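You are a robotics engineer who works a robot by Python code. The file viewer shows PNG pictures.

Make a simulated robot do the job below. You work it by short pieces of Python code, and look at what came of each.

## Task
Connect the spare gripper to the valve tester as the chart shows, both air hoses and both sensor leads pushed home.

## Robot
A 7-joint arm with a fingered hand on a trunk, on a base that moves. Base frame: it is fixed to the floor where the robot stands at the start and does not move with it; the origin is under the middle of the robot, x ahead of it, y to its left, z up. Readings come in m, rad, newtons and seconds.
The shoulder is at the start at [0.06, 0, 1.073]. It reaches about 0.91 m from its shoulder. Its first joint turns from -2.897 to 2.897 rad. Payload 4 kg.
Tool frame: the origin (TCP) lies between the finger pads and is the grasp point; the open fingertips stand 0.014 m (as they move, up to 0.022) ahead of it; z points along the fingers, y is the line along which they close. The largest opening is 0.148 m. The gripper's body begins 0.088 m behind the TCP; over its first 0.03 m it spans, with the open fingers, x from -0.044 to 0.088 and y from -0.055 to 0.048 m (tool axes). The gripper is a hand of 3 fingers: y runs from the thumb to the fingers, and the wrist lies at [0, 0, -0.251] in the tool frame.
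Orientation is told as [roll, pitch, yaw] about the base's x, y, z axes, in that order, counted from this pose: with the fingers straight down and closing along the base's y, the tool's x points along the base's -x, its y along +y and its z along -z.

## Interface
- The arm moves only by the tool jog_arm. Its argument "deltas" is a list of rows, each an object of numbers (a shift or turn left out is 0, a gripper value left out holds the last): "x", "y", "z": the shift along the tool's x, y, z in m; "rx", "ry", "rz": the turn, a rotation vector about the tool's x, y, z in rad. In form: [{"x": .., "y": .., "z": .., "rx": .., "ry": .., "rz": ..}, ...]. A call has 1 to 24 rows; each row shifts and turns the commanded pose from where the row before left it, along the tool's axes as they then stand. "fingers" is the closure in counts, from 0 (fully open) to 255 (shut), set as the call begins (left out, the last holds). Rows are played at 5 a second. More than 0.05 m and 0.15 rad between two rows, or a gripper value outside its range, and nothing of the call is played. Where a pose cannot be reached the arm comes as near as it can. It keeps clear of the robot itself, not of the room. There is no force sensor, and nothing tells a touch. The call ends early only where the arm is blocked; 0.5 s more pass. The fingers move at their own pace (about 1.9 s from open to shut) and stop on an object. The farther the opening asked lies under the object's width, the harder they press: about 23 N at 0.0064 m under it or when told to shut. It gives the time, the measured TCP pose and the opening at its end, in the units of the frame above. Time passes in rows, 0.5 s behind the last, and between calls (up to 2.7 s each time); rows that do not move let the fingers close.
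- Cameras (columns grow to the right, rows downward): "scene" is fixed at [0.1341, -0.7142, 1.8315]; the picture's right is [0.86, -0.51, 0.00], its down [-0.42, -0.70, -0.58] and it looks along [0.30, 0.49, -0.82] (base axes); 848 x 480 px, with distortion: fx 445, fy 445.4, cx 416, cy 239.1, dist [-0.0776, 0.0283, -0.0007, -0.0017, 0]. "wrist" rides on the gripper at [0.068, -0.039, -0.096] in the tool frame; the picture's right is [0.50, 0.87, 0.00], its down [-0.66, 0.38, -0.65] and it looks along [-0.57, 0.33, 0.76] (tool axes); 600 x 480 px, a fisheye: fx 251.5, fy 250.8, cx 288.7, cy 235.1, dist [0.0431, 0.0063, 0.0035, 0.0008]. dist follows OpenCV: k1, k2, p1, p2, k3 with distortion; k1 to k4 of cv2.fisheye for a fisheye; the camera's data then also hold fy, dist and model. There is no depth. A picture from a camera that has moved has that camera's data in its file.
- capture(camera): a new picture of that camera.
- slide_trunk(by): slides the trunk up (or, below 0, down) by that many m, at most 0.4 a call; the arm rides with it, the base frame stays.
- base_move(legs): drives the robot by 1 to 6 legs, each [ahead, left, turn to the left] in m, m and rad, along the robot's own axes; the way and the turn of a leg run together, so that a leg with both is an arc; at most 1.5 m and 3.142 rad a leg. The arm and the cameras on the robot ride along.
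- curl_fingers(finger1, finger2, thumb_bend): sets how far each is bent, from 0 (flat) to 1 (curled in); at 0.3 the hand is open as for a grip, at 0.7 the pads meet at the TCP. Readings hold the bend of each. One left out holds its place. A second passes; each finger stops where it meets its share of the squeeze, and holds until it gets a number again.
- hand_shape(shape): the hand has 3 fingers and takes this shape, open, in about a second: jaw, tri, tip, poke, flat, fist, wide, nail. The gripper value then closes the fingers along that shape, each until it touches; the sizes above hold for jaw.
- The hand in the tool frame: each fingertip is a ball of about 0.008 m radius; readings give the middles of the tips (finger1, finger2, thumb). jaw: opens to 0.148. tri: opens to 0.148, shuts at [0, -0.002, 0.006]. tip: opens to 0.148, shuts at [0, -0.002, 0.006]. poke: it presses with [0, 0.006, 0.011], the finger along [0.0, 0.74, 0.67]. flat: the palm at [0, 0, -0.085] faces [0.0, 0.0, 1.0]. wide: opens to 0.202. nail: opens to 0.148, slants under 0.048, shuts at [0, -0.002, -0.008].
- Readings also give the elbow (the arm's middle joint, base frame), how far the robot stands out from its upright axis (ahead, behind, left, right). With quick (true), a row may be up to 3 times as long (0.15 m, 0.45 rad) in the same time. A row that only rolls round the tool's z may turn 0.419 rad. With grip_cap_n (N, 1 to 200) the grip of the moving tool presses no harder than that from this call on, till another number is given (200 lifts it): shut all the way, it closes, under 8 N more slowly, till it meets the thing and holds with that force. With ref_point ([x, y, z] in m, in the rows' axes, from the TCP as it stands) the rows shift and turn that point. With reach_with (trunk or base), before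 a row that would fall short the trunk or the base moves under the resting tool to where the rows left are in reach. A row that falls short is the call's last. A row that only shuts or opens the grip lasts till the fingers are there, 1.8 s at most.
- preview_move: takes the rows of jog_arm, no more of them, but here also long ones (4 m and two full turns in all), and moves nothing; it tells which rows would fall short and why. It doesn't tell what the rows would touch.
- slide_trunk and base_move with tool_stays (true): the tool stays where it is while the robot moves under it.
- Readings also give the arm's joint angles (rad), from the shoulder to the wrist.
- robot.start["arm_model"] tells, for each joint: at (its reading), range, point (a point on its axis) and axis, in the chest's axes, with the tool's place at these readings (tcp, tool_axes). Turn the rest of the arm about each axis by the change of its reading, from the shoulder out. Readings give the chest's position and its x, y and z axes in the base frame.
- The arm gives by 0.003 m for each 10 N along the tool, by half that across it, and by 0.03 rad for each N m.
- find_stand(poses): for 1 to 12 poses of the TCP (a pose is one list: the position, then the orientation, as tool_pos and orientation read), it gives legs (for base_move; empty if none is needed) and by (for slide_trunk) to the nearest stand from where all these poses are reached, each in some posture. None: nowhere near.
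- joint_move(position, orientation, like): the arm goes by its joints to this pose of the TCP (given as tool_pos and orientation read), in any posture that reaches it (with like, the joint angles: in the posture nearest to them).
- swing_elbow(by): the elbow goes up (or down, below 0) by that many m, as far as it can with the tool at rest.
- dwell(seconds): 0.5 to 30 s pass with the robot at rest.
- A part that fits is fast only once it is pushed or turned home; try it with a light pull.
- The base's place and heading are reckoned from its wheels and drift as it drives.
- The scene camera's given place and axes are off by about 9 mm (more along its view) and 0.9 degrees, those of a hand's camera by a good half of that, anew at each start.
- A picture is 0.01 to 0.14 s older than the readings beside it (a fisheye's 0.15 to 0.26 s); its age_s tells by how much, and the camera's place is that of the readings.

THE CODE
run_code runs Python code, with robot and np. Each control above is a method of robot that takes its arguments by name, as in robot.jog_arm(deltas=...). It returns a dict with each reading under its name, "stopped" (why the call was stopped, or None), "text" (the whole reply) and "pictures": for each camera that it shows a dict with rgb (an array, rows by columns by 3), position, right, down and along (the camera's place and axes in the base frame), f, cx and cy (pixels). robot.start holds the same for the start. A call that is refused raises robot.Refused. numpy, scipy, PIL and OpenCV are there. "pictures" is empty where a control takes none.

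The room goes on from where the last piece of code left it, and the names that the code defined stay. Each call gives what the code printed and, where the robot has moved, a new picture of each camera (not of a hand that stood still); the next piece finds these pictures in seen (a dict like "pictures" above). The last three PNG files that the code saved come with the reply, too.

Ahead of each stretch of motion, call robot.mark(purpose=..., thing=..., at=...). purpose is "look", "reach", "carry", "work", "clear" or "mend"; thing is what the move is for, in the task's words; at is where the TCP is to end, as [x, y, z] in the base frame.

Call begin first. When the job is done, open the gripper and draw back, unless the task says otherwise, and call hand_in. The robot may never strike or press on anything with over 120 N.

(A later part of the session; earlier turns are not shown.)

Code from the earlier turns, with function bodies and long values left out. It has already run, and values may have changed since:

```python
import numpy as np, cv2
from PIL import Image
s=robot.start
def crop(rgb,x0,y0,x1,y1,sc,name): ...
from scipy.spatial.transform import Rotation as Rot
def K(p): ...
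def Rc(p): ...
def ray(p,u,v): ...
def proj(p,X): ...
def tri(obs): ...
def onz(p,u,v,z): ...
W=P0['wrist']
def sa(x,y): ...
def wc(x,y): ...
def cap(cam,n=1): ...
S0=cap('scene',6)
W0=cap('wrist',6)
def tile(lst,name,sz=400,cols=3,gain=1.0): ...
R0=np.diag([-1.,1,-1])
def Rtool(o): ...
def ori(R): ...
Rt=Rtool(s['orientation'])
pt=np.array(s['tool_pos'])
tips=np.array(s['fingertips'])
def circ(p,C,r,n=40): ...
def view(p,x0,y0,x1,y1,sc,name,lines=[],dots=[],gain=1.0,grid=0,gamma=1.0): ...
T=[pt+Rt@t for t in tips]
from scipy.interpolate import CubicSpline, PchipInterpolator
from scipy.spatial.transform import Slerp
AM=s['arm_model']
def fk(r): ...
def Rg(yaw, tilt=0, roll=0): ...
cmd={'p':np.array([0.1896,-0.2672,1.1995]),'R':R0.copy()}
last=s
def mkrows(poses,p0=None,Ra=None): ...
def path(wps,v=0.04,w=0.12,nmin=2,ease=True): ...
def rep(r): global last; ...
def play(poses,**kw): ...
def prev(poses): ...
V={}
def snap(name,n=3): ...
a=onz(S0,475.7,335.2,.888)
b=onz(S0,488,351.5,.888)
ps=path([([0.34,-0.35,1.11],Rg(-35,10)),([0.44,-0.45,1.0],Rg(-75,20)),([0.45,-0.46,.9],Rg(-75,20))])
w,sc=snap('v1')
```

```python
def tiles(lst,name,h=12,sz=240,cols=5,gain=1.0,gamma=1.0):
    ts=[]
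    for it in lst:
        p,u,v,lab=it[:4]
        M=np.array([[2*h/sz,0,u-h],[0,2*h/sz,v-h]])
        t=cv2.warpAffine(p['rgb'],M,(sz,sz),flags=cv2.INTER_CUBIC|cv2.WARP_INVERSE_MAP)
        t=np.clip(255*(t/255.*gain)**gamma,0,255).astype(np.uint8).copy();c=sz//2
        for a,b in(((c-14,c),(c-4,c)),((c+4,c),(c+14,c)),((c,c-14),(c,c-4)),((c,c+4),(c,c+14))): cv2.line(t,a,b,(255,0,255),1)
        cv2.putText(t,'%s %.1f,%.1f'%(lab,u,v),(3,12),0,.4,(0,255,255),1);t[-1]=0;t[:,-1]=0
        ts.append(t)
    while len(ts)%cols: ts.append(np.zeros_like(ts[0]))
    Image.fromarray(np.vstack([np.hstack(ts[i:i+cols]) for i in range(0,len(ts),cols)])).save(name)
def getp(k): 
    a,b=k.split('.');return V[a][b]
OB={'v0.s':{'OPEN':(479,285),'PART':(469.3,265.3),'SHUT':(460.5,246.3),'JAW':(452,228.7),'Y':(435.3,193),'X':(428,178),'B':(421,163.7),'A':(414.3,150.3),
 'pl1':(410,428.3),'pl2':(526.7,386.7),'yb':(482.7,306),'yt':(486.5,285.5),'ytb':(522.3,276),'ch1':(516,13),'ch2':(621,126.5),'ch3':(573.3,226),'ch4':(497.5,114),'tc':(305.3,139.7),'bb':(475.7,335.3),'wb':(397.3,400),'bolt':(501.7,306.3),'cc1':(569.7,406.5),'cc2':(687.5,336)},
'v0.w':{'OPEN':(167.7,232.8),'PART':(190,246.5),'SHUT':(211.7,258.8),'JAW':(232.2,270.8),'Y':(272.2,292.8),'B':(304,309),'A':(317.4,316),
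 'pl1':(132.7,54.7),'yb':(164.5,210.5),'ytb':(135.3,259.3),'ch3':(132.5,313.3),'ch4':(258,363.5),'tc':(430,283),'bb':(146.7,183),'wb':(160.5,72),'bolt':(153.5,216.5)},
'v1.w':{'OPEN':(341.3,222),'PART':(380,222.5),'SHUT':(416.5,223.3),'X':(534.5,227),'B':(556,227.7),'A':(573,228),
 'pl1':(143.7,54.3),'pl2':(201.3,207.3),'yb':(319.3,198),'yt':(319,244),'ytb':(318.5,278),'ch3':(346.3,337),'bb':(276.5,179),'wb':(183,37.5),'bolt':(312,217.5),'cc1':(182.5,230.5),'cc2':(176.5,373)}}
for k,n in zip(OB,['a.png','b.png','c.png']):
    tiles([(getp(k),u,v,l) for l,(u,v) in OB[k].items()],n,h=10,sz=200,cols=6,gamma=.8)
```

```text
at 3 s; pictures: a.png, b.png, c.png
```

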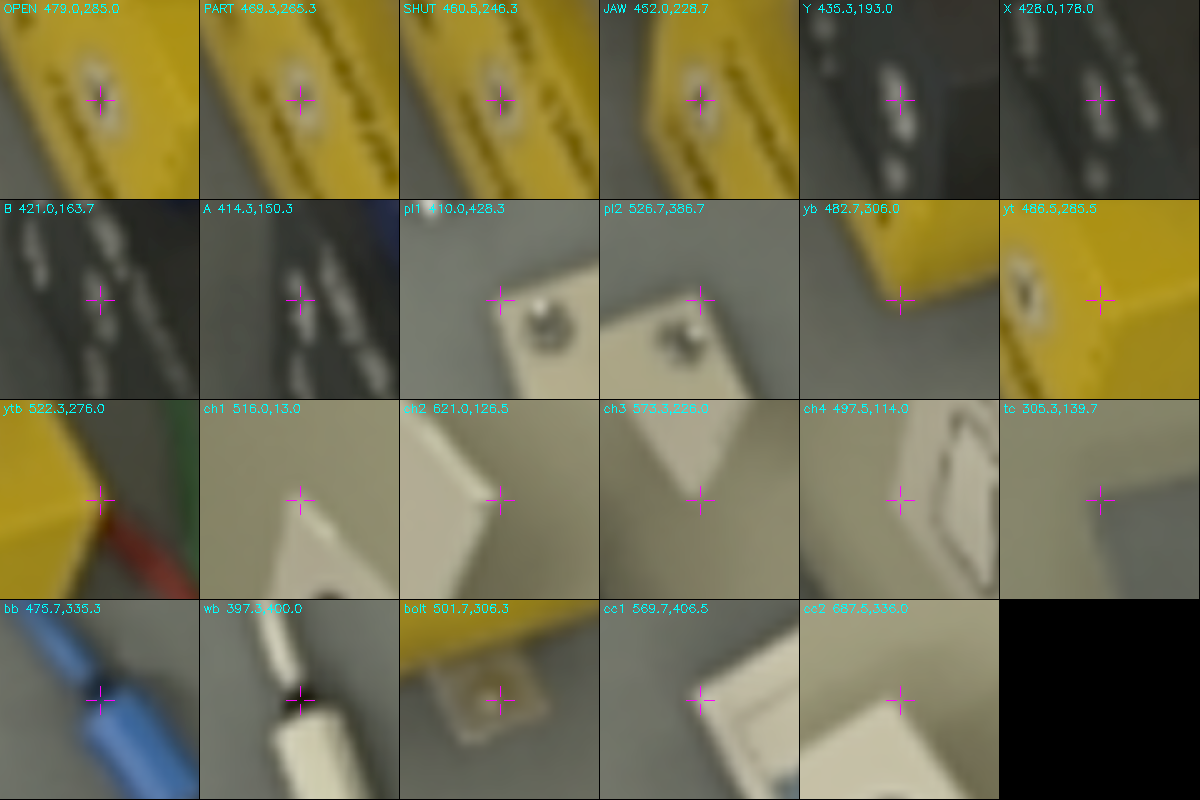

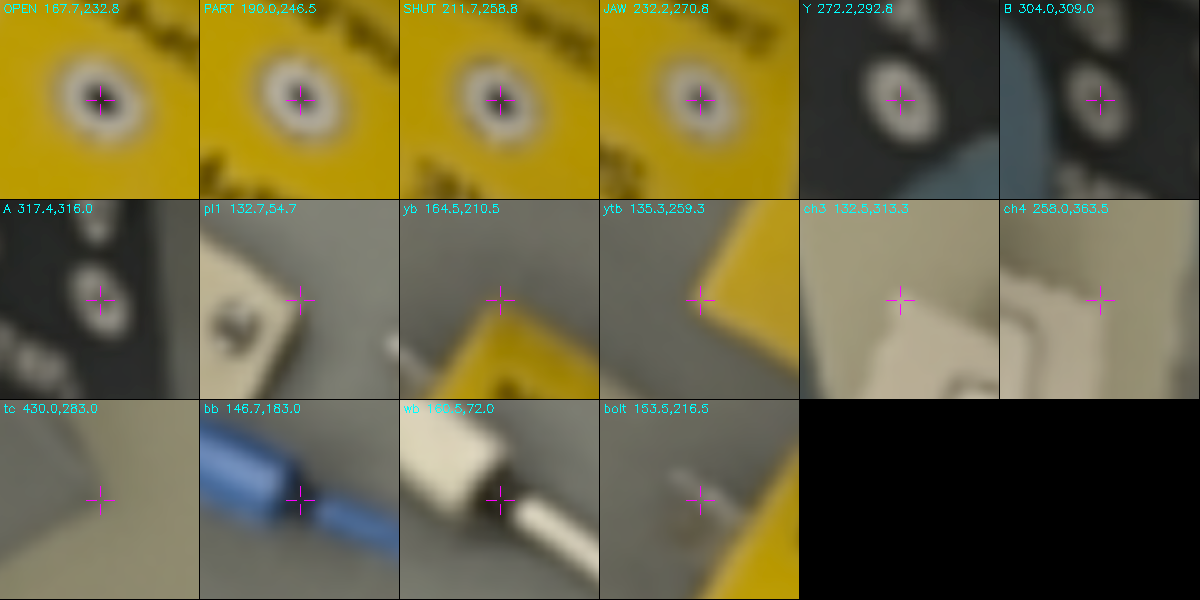

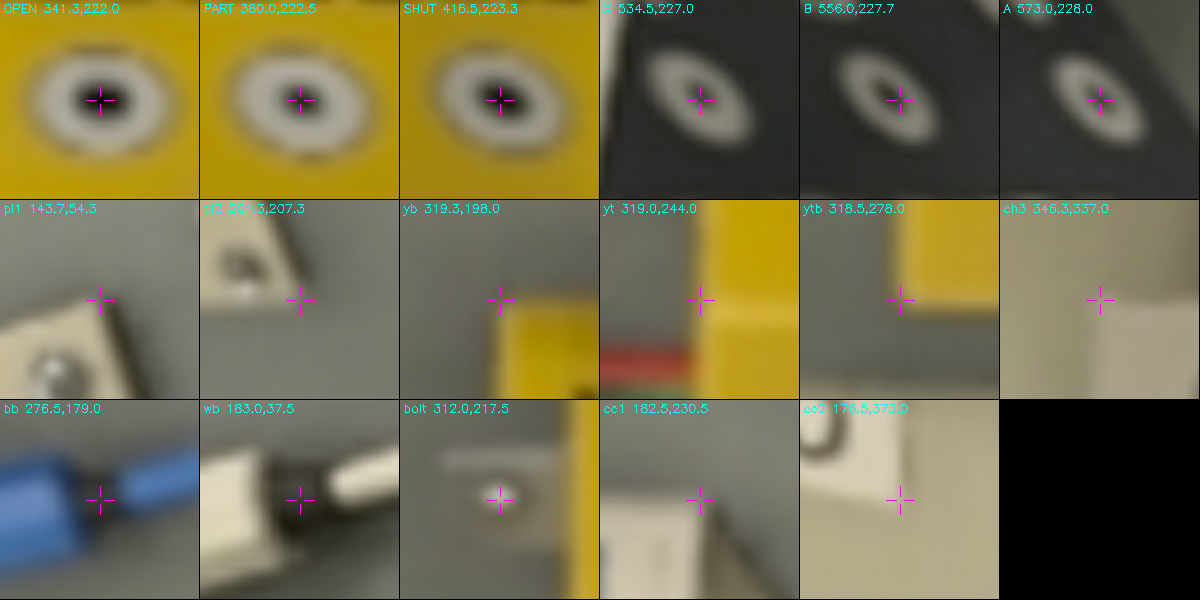

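```python
from scipy.optimize import least_squares
def nud(k,d):
    for l,(a,b) in d.items():
        u,v=OB[k][l];OB[k][l]=(u+a/10,v+b/10)
nud('v0.s',{'OPEN':(1,0),'PART':(1,0),'SHUT':(1,1),'JAW':(0,0),'Y':(-1,3),'X':(-1,5),'B':(0,3),'A':(-1,4),'pl1':(-5,-3),'pl2':(-4,-9),'yt':(12,14),'ytb':(3,4),'ch1':(-3,-12),'ch3':(-3,1),'ch4':(-6,-4),'tc':(-8,0),'bb':(0,-13),'wb':(-2,0),'bolt':(-8,0),'cc1':(-10,-5),'cc2':(-6,2)})
nud('v0.w',{'OPEN':(0,1),'PART':(1,-1),'SHUT':(0,3),'JAW':(1,2),'Y':(2,2),'B':(-2,3),'A':(-1,0),'pl1':(0,6),'yb':(-2,-2),'ytb':(-8,0),'ch3':(2,-5),'ch4':(-2,-10),'tc':(3,2),'bb':(0,2),'wb':(-4,0)});del OB['v0.w']['bolt']
nud('v1.w',{'OPEN':(2,1),'PART':(1,1),'SHUT':(2,0),'X':(0,-2),'B':(-12,-3),'A':(-3,0),'pl1':(-1,-2),'pl2':(2,5),'yb':(-2,-3),'yt':(-2,14),'ytb':(-3,7),'ch3':(-1,2),'bb':(0,-3),'wb':(0,-3),'bolt':(0,-3),'cc1':(3,1),'cc2':(4,12)})
cn=np.array([0.068,-0.039,-0.096]);a30=np.radians(30)
rt=np.array([.5,.8660254,0]);al=np.array([-.5670,.3273,.7559]);al/=np.linalg.norm(al);Rn=np.array([rt,np.cross(al,rt),al])
for k,v in V.items():
    pf,Rf=fk(v['r']);Rm=Rtool(v['r']['orientation'])
    Rcam=Rc(v['w']).T@Rn
    print(k,'fk',Rf.T@(v['w']['position']-pf),'cmd',v['cR'].T@(v['w']['position']-v['cp']),'rot vs fk',np.degrees(Rot.from_matrix(Rcam@Rf.T).as_rotvec()),'vs meas',np.degrees(Rot.from_matrix(Rcam@Rm.T).as_rotvec()),'fk vs cmd',np.degrees(Rot.from_matrix(Rf@v['cR'].T).as_rotvec()))
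def toolpose(v):
    pf,Rf=fk(v['r']);Rm=Rtool(v['r']['orientation'])
    p=.45*pf+.15*np.array(v['r']['tool_pos'])+.4*v['cp'] if np.linalg.norm(pf-v['cp'])<.002 else .75*pf+.25*np.array(v['r']['tool_pos'])
    R=Rot.from_matrix([Rf,Rm]).mean([.7,.3]).as_matrix()
    return p,R
def wcam(base,p,R,xw):
    c=dict(base);Rr=Rot.from_rotvec(xw[3:6]).as_matrix()@Rn@R.T
    c['position']=p+R@(cn+xw[:3]);c['right'],c['down'],c['along']=Rr;return c
def scam(base,xs):
    c=dict(base);Rr=Rot.from_rotvec(xs[3:6]).as_matrix()@Rc(S0)
    c['position']=S0['position']+xs[:3];c['right'],c['down'],c['along']=Rr;return c
CAL={'xw':np.zeros(6),'xs':np.zeros(6),'dv':{}}
LM={};EXTRA=[];WT={}
def getcam(k,cal=None):
    cal=cal or CAL;a,b=k.split('.')
    if b=='s': return scam(V[a]['s'],cal['xs'])
    p,R=V[a].setdefault('tp',None) or toolpose(V[a]);V[a]['tp']=(p,R)
    d=cal['dv'].get(a,np.zeros(6))
    return wcam(V[a]['w'],p+d[:3],Rot.from_rotvec(d[3:]).as_matrix()@R,cal['xw'])
def BA(verbose=True):
    names=sorted({l for k in OB for l in OB[k]});names=[l for l in names if sum(l in OB[k] for k in OB)>=2]
    vs=sorted({k.split('.')[0] for k in OB if k.endswith('.w')})
    X0=[LM[l] if l in LM else tri([(getcam(k),*OB[k][l]) for k in OB if l in OB[k]])[0] for l in names]
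    x0=np.r_[CAL['xw'],CAL['xs'],np.concatenate([CAL['dv'].get(a,np.zeros(6)) for a in vs]),np.ravel(X0)]
    def unp(x):
        cal={'xw':x[:6],'xs':x[6:12],'dv':{a:x[12+6*i:18+6*i] for i,a in enumerate(vs)}}
        return cal,dict(zip(names,x[12+6*len(vs):].reshape(-1,3)))
    def res(x,det=False):
        cal,L=unp(x);o=[cal['xw'][:3]/.004,cal['xw'][3:]/.007,cal['xs'][:3]/.008,cal['xs'][3:]/.012];D={}
        for a in vs: o+=[cal['dv'][a][:3]/.0005,cal['dv'][a][3:]/.0012]
        for k in OB:
            ls=[l for l in OB[k] if l in L]
            if not ls: continue
            e=np.atleast_2d(proj(getcam(k,cal),[L[l] for l in ls]))-np.array([OB[k][l] for l in ls])
            sg=np.array([WT.get(l,.6) for l in ls])[:,None]
            o.append((e/sg).ravel());D[k]=dict(zip(ls,e.round(1).tolist()))
        for f in EXTRA: o.append(np.ravel(f(cal,L)))
        return D if det else np.concatenate(o)
    sol=least_squares(res,x0,loss='soft_l1',f_scale=2.0,x_scale=.001)
    cal,L=unp(sol.x);CAL.update(cal);LM.update(L)
    sd=np.sqrt(np.diag(np.linalg.inv(sol.jac.T@sol.jac)))
    print('cost',round(sol.cost,1),'n',len(sol.fun)-len(x0),'xw',CAL['xw'],'+-',sd[:6],'\nxs',CAL['xs'],'+-',sd[6:12])
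    if verbose:
        for k,d in res(sol.x,True).items(): print(k,{l:e for l,e in d.items() if np.hypot(*e)>.9})
        for a in vs: print(a,CAL['dv'][a])
        for i,l in enumerate(names): print(l,LM[l],(sd[12+6*len(vs)+3*i:][:3]*1e3).round(1))
for l in ['OPEN','PART','SHUT','JAW','A','B','X','Y']: WT[l]=.25
BA()
```

```text
v0 fk [ 0.0691 -0.0393 -0.0972] cmd [ 0.0681 -0.0389 -0.0977] rot vs fk [-0.0198  0.1139  0.0132] vs meas [-0.0309  0.0074 -0.1189] fk vs cmd [-0.0111 -0.0492 -0.0175]
v1 fk [ 0.0684 -0.0406 -0.0977] cmd [ 0.0688 -0.0406 -0.0972] rot vs fk [-0.0008 -0.0279  0.0445] vs meas [-0.1394 -0.038  -0.0007] fk vs cmd [-0.0782 -0.031   0.2947]
cost 12.6 n 43 xw [-0.0064  0.005   0.0012  0.0034 -0.0031  0.0055] +- [0.002  0.0026 0.0039 0.0032 0.0053 0.0051] 
xs [ 0.0131  0.002  -0.0016  0.0067 -0.0084 -0.0094] +- [0.0062 0.0038 0.0065 0.0044 0.0065 0.006 ]
v0.s {'yb': [-0.2, 0.9]}
v0.w {'ch4': [0.7, 0.7]}
v1.w {}
v0 [-0.0001  0.0002 -0.      0.0001 -0.0002  0.0011]
v1 [ 0.     -0.0002  0.      0.0001  0.     -0.0009]
A [0.6441 0.0989 0.9141] [6.5 7.3 7. ]
B [0.6325 0.0439 0.9136] [6.2 6.7 6.8]
JAW [ 0.5787 -0.1909  0.9141] [4.8 4.2 6.2]
OPEN [ 0.5409 -0.3593  0.9136] [4.  3.  5.7]
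PART [ 0.5529 -0.3032  0.9141] [4.2 3.3 5.8]
SHUT [ 0.5663 -0.247   0.9136] [4.5 3.7 6. ]
X [ 0.6186 -0.0136  0.9147] [5.9 6.1 6.7]
Y [ 0.607  -0.0691  0.9137] [5.5 5.4 6.6]
bb [ 0.4763 -0.4428  0.8676] [3.6 2.6 6.3]
bolt [ 0.5747 -0.4137  0.8595] [4.6 3.2 6.5]
cc1 [ 0.5524 -0.6809  0.8611] [4.2 3.8 5.9]
cc2 [ 0.699  -0.7142  1.1224] [5.6 4.2 4.4]
ch3 [ 0.7798 -0.3856  1.0071] [6.4 4.3 5.4]
ch4 [0.875  0.0233 1.0028] [9.1 8.2 7.1]
pl1 [ 0.2413 -0.538   0.8629] [1.6 2.  5.8]
pl2 [ 0.5022 -0.5978  0.8646] [3.6 3.2 5.9]
tc [0.4037 0.3746 0.8595] [ 7.7 15.6 12.5]
wb [ 0.2487 -0.4763  0.8685] [1.6 1.8 5.9]
yb [ 0.536  -0.3912  0.858 ] [4.3 3.  6.5]
yt [ 0.5349 -0.3911  0.9567] [4.1 3.  5.5]
ytb [ 0.6194 -0.4109  0.957 ] [4.9 3.4 5.5]
at 3 s; pictures: none, as the robot has not moved
```

```python
def tcam(base): return wcam(base,np.zeros(3),np.eye(3),CAL['xw'])
def onplane(p,u,v,P,n):
    o,d=ray(p,u,v);return o+d*((P-o)@n)/(d@n)
tc=tcam(W0)
e1=np.array([np.cos(a30),np.sin(a30),0]);n1=np.array([.5,-.866,0]);et=np.array([0,-1.,0]);nt=np.array([1.,0,0])
for nm,uv,e,n,hw in[('f1 pip',(492.5,213.3),e1,n1,.0105),('f1 dip0',(465.5,147),e1,n1,.009),('f1 dip1',(433,157.5),e1,n1,.009),('th pip0',(74,209),et,nt,.012),('th pip1',(67,209.5),et,nt,.012),('th dip0',(101.5,146.5),et,nt,.010),('th dip1',(147,167),et,nt,.010)]:
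    X=onplane(tc,*uv,n*hw,n);print(nm,round(X@e,4),round(X[2],4))
for k,n in(('v0','a.png'),('v1','b.png')):
    view(V[k]['w'],30,80,560,460,2.4,n,[circ(tc,np.array(t),.008) for t in V[k]['r']['fingertips']],grid=20)
```

```text
f1 pip 0.0657 -0.0535
f1 dip0 0.078 -0.0203
f1 dip1 0.0653 -0.0185
th pip0 0.0658 -0.0544
th pip1 0.0672 -0.0555
th dip0 0.078 -0.0231
th dip1 0.0591 -0.0233
at 3 s; pictures: a.png, b.png
```

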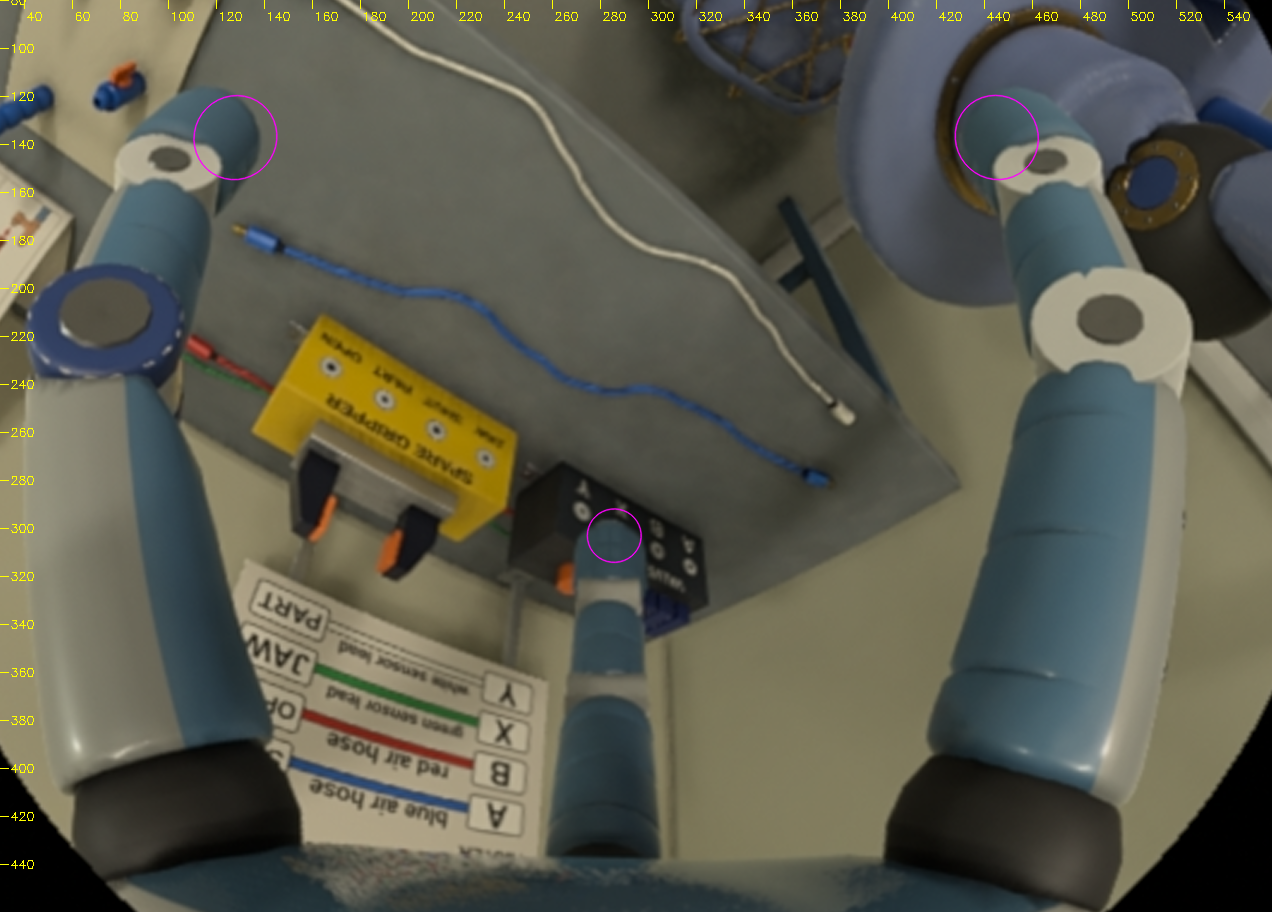

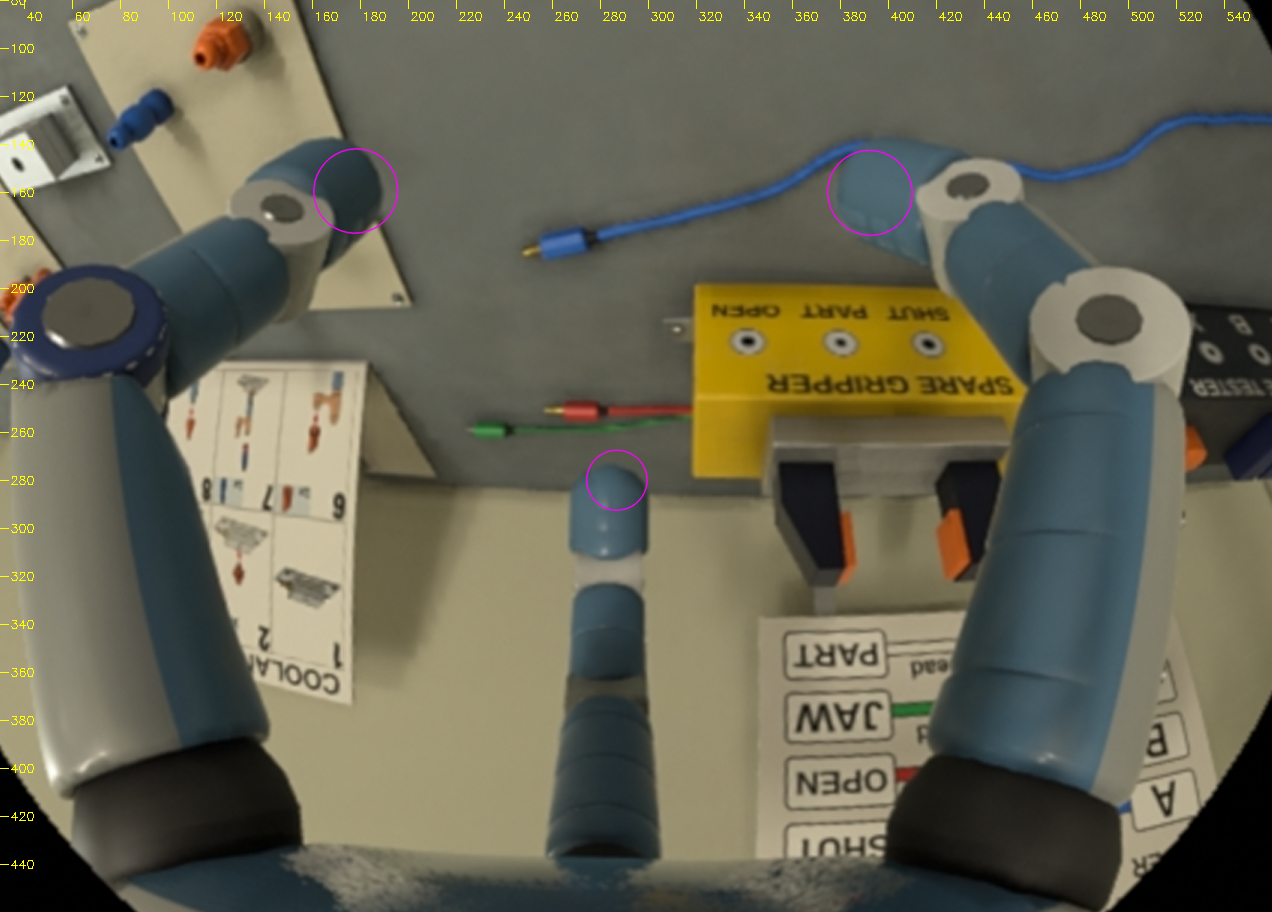

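```python
r=play(path([([0.478,-0.445,0.95],Rg(-88,18))]),fingers=160)
r=robot.curl_fingers(finger1=0.695,finger2=0.695);rep(r)
w,sc=snap('v2')
view(w,0,0,600,480,2,'a.png',[circ(tc,np.array(t),.008) for t in r['fingertips']],grid=20)
view(sc,400,220,560,380,6,'b.png',grid=10)
```

```text
t 4.7 stopped None pos [0.4786, -0.4445, 0.9507] meas-cmd mm [0.6 0.5 0.7] fk-cmd [0.9 0.  0.3] rot err deg [-0.1  -0.06  0.01]
  q [0.166, 0.963, -1.038, 1.316, 0.705, 1.012, -1.196] bend [0.55, 0.55, 0.56] tips [[0.0303, 0.017, 0.0062], [-0.0307, 0.0166, 0.0059], [0.0003, -0.0348, 0.006]] w 0.054
t 5.8 stopped None pos [0.4787, -0.4444, 0.9508] meas-cmd mm [0.7 0.6 0.8] fk-cmd [ 1.2  0.9 -0.2] rot err deg [-0.1  -0.17  0.1 ]
  q [0.164, 0.963, -1.038, 1.318, 0.705, 1.011, -1.197] bend [0.69, 0.69, 0.56] tips [[0.0089, 0.0053, 0.0062], [-0.0088, 0.0044, 0.0059], [0.0003, -0.0348, 0.006]] w 0.0267
at 6 s; pictures: scene, wrist, a.png, b.png
```

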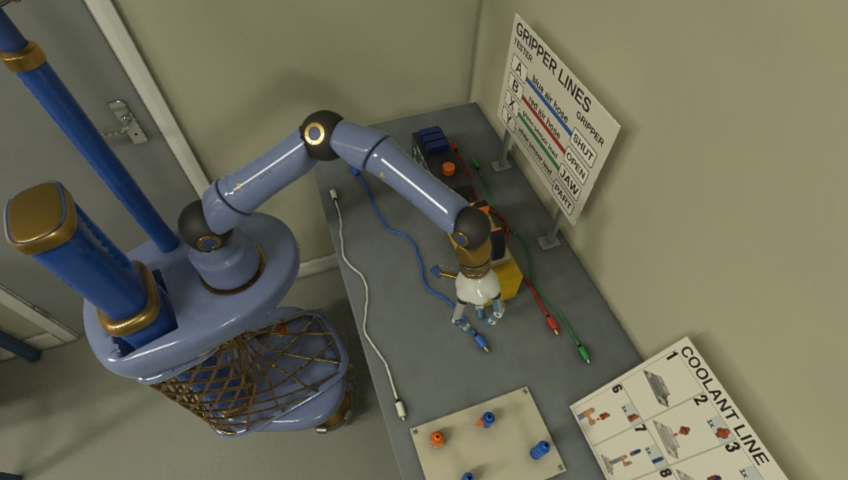

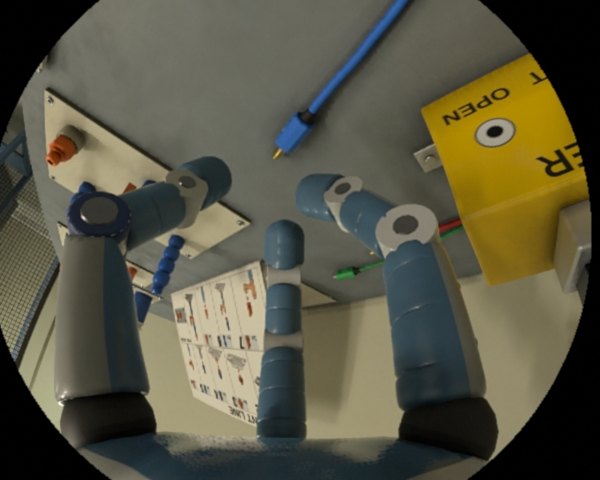

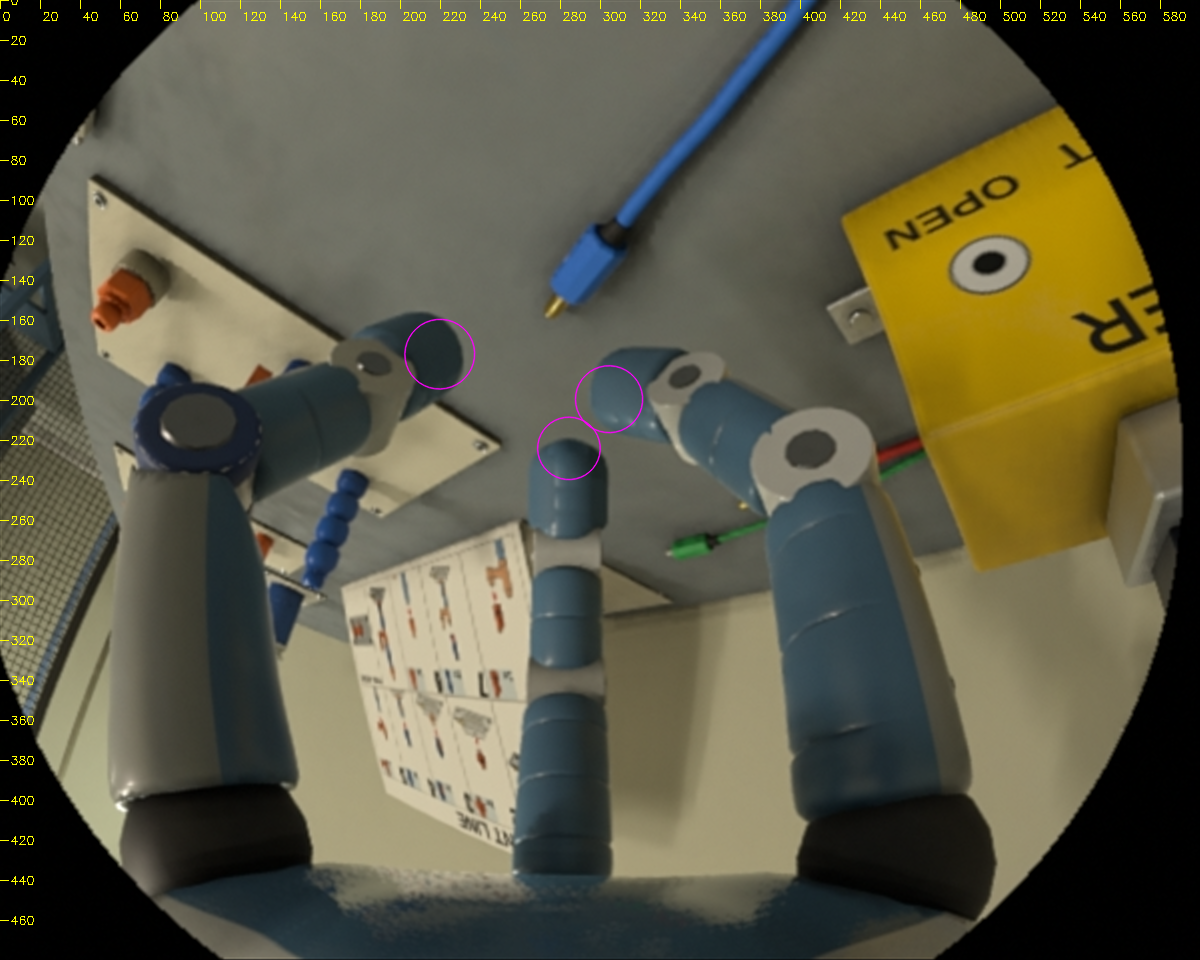

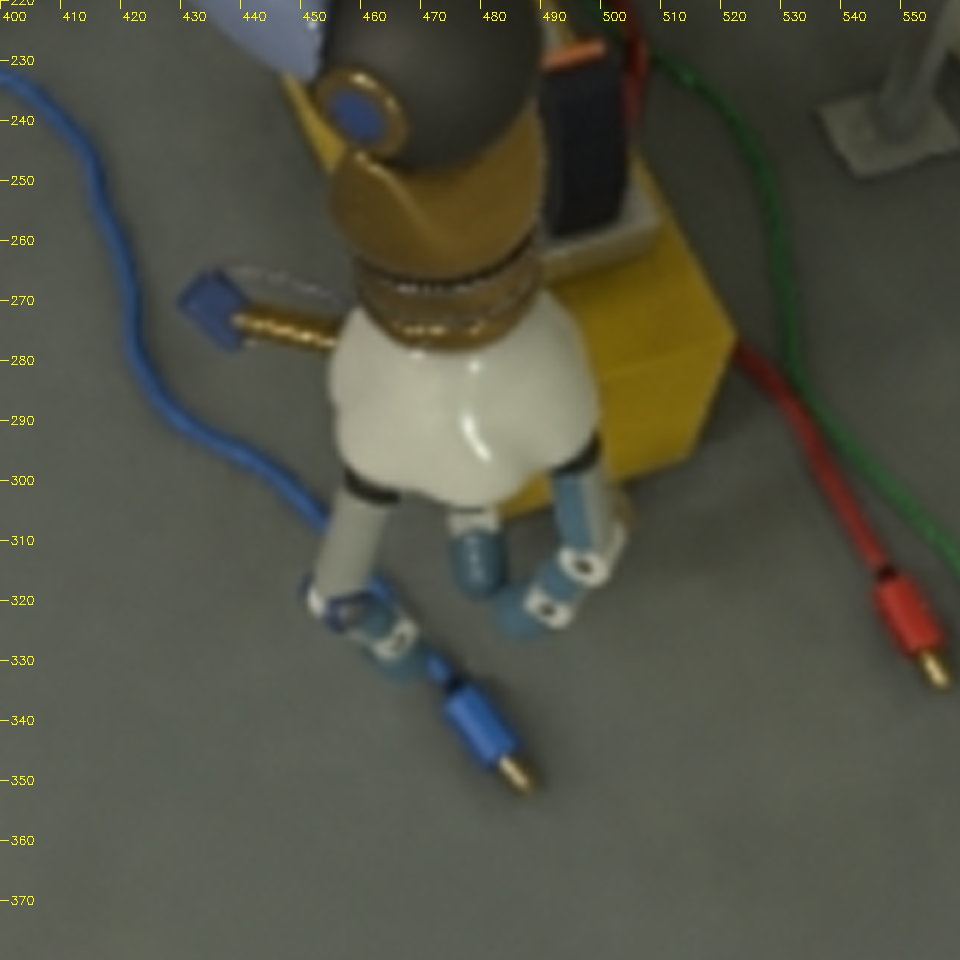

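```python
OB['v2.w']={'OPEN':(494.5,131.3),'yb':(421,108),'yt':(461.5,219),'ytb':(488.5,285.5),'pl1':(44,88.5),'pl2':(250,223.5),'bolt':(429.5,158.5),'bb':(307,116),'cc1':(263,260.5)}
tiles([(getp('v2.w'),u,v,l) for l,(u,v) in OB['v2.w'].items()],'a.png',h=12,sz=240,cols=5,gamma=.8)
view(V['v2']['w'],255,90,335,170,12,'b.png',grid=5,gamma=.8)
view(V['v2']['w'],150,140,390,300,5,'c.png',grid=10,gamma=.7)
```

```text
at 6 s; pictures: a.png, b.png, c.png
```

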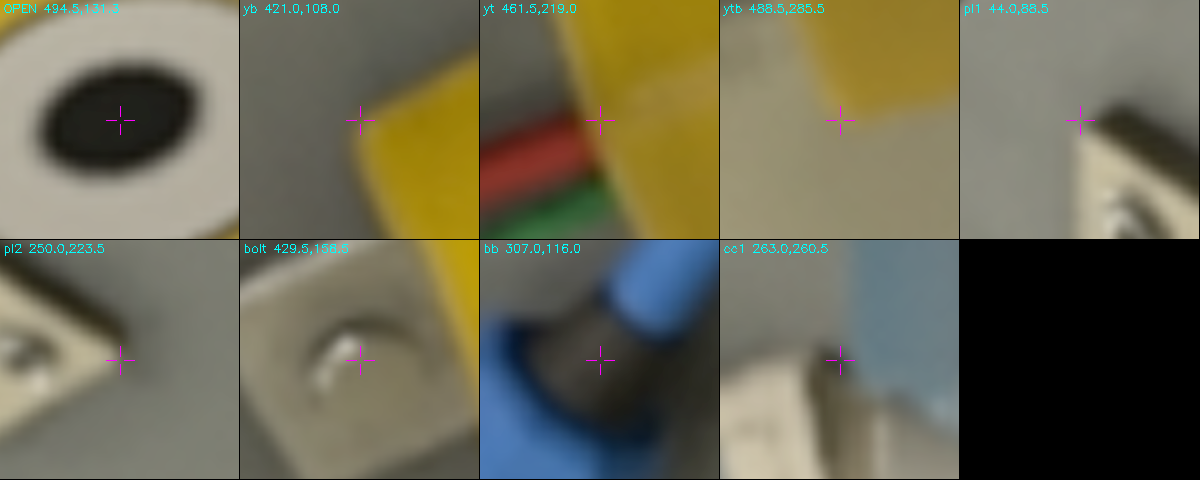

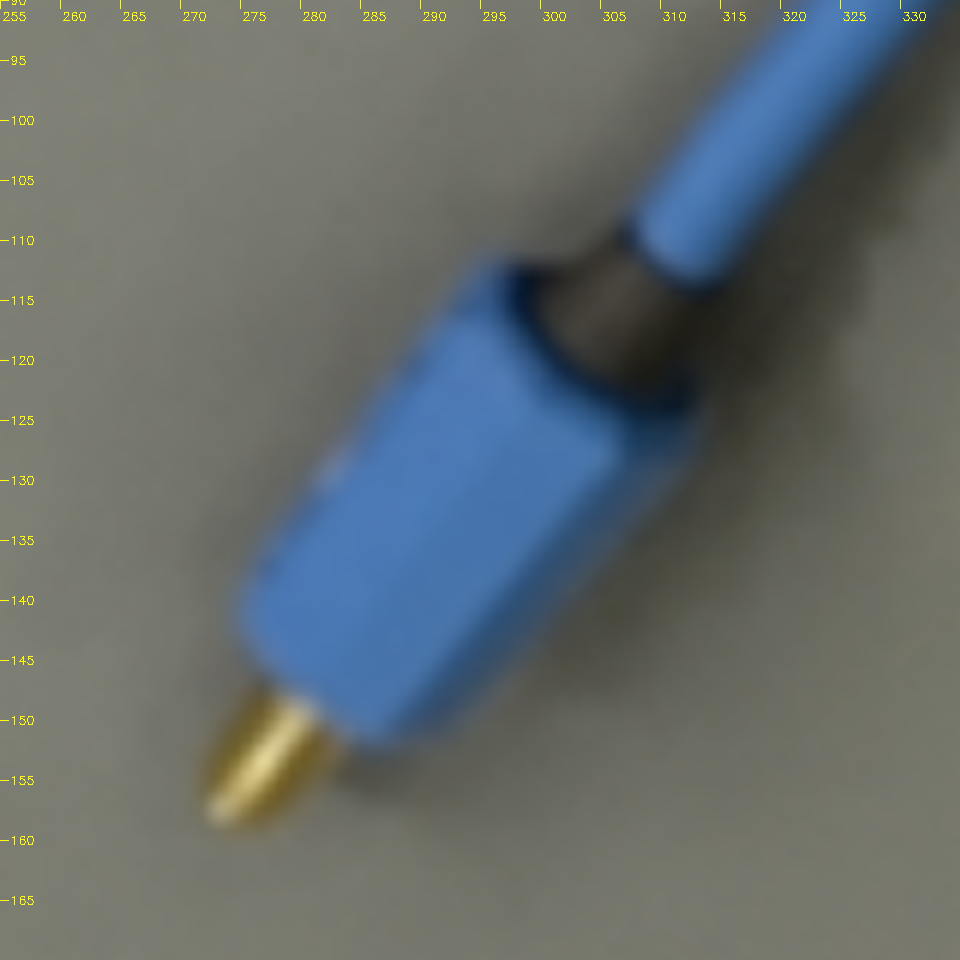

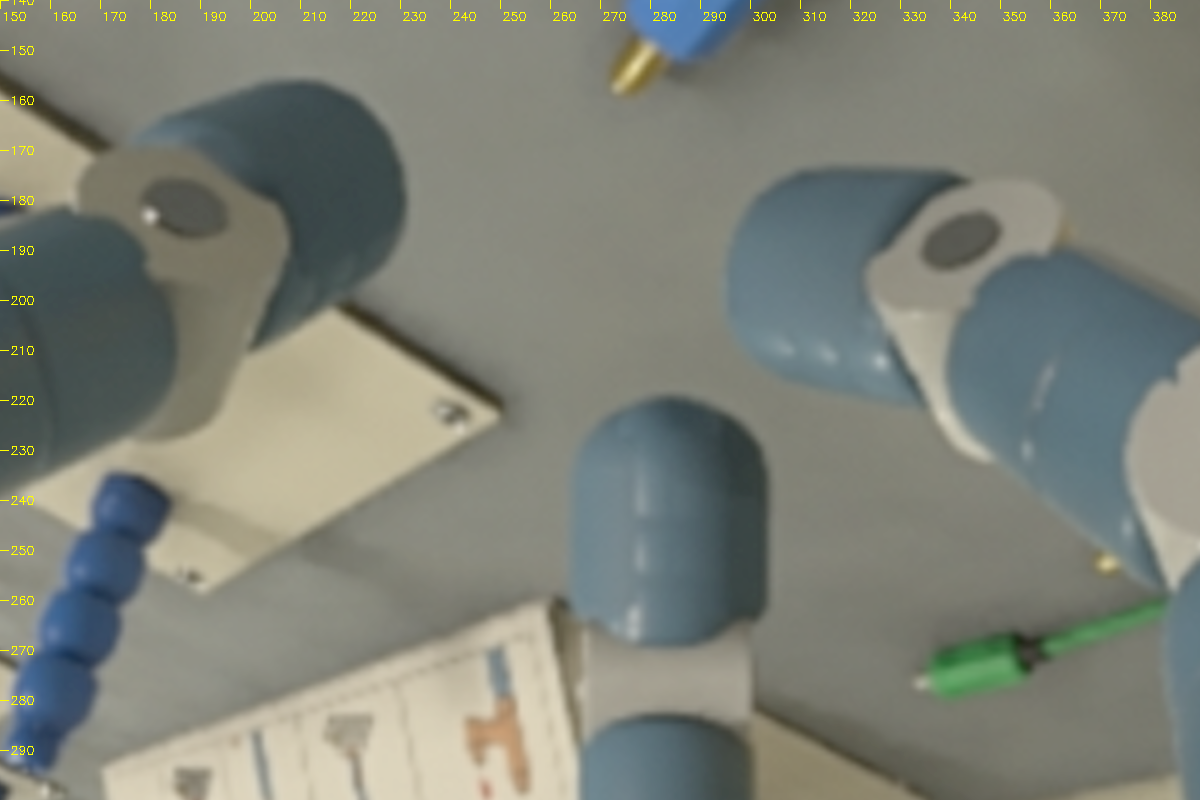

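```python
nud('v2.w',{'OPEN':(-1,1),'yb':(-5,0),'yt':(-3,-3),'ytb':(-3,5),'pl1':(-3,2),'pl2':(3,-5),'bolt':(8,8),'bb':(0,3),'cc1':(-38,-3)})
for l in ['bolt','cc1','yb','yt','ytb','ch3','ch4','tc']: WT[l]=1.0
BA()
tc=tcam(W0)
for nm,uv,e,n,hw in[('f1 pip0',(492.5,213.3),e1,n1,.0105),('f1 dip0',(465.5,147),e1,n1,.009),('f1 dip1',(433,157.5),e1,n1,.009),('f1 pip2',(405,224.5),e1,n1,.0105),('f1 dip2',(342,188),e1,n1,.009),('th pip2',(98.5,209.5),et,nt,.012),('th dip2',(186.5,181.5),et,nt,.010)]:
    X=onplane(tc,*uv,n*hw,n);print(nm,round(X@e,4),round(X[2],4))
c2=getcam('v2.w')
for z in [LM['bb'][2]]:
    for nm,uv in [('pin end',(274.5,157)),('body front',(283.3,145.5)),('body rear',(304.5,119.5)),('boot end',(310.5,110.5)),('L',(283,128)),('R',(301,141.7)),('pinL',(273.6,151.5)),('pinR',(281,155.5))]:
        print(nm,onz(c2,*uv,z))
n_=np.array([.974,-.226,0])
for uv in [(486.4,133.6),(502.4,129.2),(493,125.8),(496,137),(474.5,136),(514.5,128)]: print(onplane(c2,*uv,LM['OPEN'],n_)-LM['OPEN'])
```

```text
cost 14.6 n 61 xw [-0.0055  0.0078  0.0029  0.0023 -0.0052  0.0093] +- [0.0019 0.002  0.0038 0.0024 0.0051 0.0043] 
xs [ 0.0093  0.0017  0.0017  0.0057 -0.0106 -0.003 ] +- [0.0065 0.0036 0.0057 0.0043 0.0066 0.0058]
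v0.s {'yb': [-0.6, 0.8], 'ch4': [0.5, 0.8]}
v0.w {'ch4': [0.8, 0.8]}
v1.w {}
v2.w {}
v0 [ 0.0001  0.0001  0.0002  0.     -0.0006  0.0011]
v1 [-0.0001  0.0001 -0.0004  0.0005  0.0006 -0.0005]
v2 [ 0.     -0.0002  0.0002 -0.0002 -0.0002 -0.0002]
A [0.6477 0.1081 0.9077] [5.7 5.4 5.7]
B [0.6362 0.0524 0.9072] [5.3 4.9 5.5]
JAW [ 0.5826 -0.1854  0.908 ] [3.7 3.  4.9]
OPEN [ 0.5451 -0.356   0.9079] [2.7 2.2 4.5]
PART [ 0.5569 -0.2992  0.9083] [3.  2.4 4.6]
SHUT [ 0.5703 -0.2422  0.9077] [3.3 2.7 4.7]
X [ 0.6224 -0.0058  0.9084] [5.  4.5 5.4]
Y [ 0.6109 -0.062   0.9074] [4.6 3.9 5.3]
bb [ 0.4805 -0.4412  0.8616] [1.9 1.9 4.4]
bolt [ 0.5812 -0.4105  0.8526] [3.8 2.6 5.7]
cc1 [ 0.5583 -0.6814  0.8542] [2.5 3.1 4.6]
cc2 [ 0.7065 -0.7138  1.1189] [3.3 3.2 4.2]
ch3 [ 0.7872 -0.3813  1.0022] [5.2 3.7 4.9]
ch4 [0.8822 0.0334 0.9974] [9.5 7.8 7.7]
pl1 [ 0.2428 -0.5383  0.8573] [1.1 1.2 4.1]
pl2 [ 0.5068 -0.5974  0.8568] [1.9 2.3 4.4]
tc [0.4029 0.3838 0.8528] [ 9.  19.6 15.5]
wb [ 0.2499 -0.4759  0.8625] [1.3 1.4 4.6]
yb [ 0.5399 -0.3876  0.8512] [3.3 2.3 5.9]
yt [ 0.5396 -0.388   0.9499] [3.4 2.3 4.5]
ytb [ 0.6258 -0.4073  0.9506] [3.7 2.7 4.4]
f1 pip0 0.067 -0.0533
f1 dip0 0.0789 -0.0211
f1 dip1 0.0667 -0.0194
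f1 pip2 0.046 -0.0453
f1 dip2 0.0329 -0.0143
th pip2 0.0577 -0.0488
th dip2 0.0417 -0.0188
pin end [ 0.4807 -0.4885  0.8616]
body front [ 0.4806 -0.474   0.8616]
body rear [ 0.4807 -0.4446  0.8616]
boot end [ 0.4799 -0.4361  0.8616]
L [ 0.4722 -0.4602  0.8616]
R [ 0.4894 -0.4624  0.8616]
pinL [ 0.4774 -0.4839  0.8616]
pinR [ 0.4842 -0.4838  0.8616]
[-0.001  -0.0042 -0.001 ]
[0.001  0.0041 0.0009]
[ 0.0003  0.0011 -0.0044]
[-0.0002 -0.0009  0.0043]
[-0.0024 -0.0102 -0.0031]
[0.0022 0.0096 0.0037]
at 6 s; pictures: none, as the robot has not moved
```

```python
view(S0,400,115,540,315,5.5,'a.png',grid=10,gamma=.7)
view(V['v1']['w'],300,180,600,350,4,'b.png',grid=10,gamma=.7)
view(W0,120,195,340,355,5,'c.png',grid=10,gamma=.7)
```

```text
at 6 s; pictures: a.png, b.png, c.png
```

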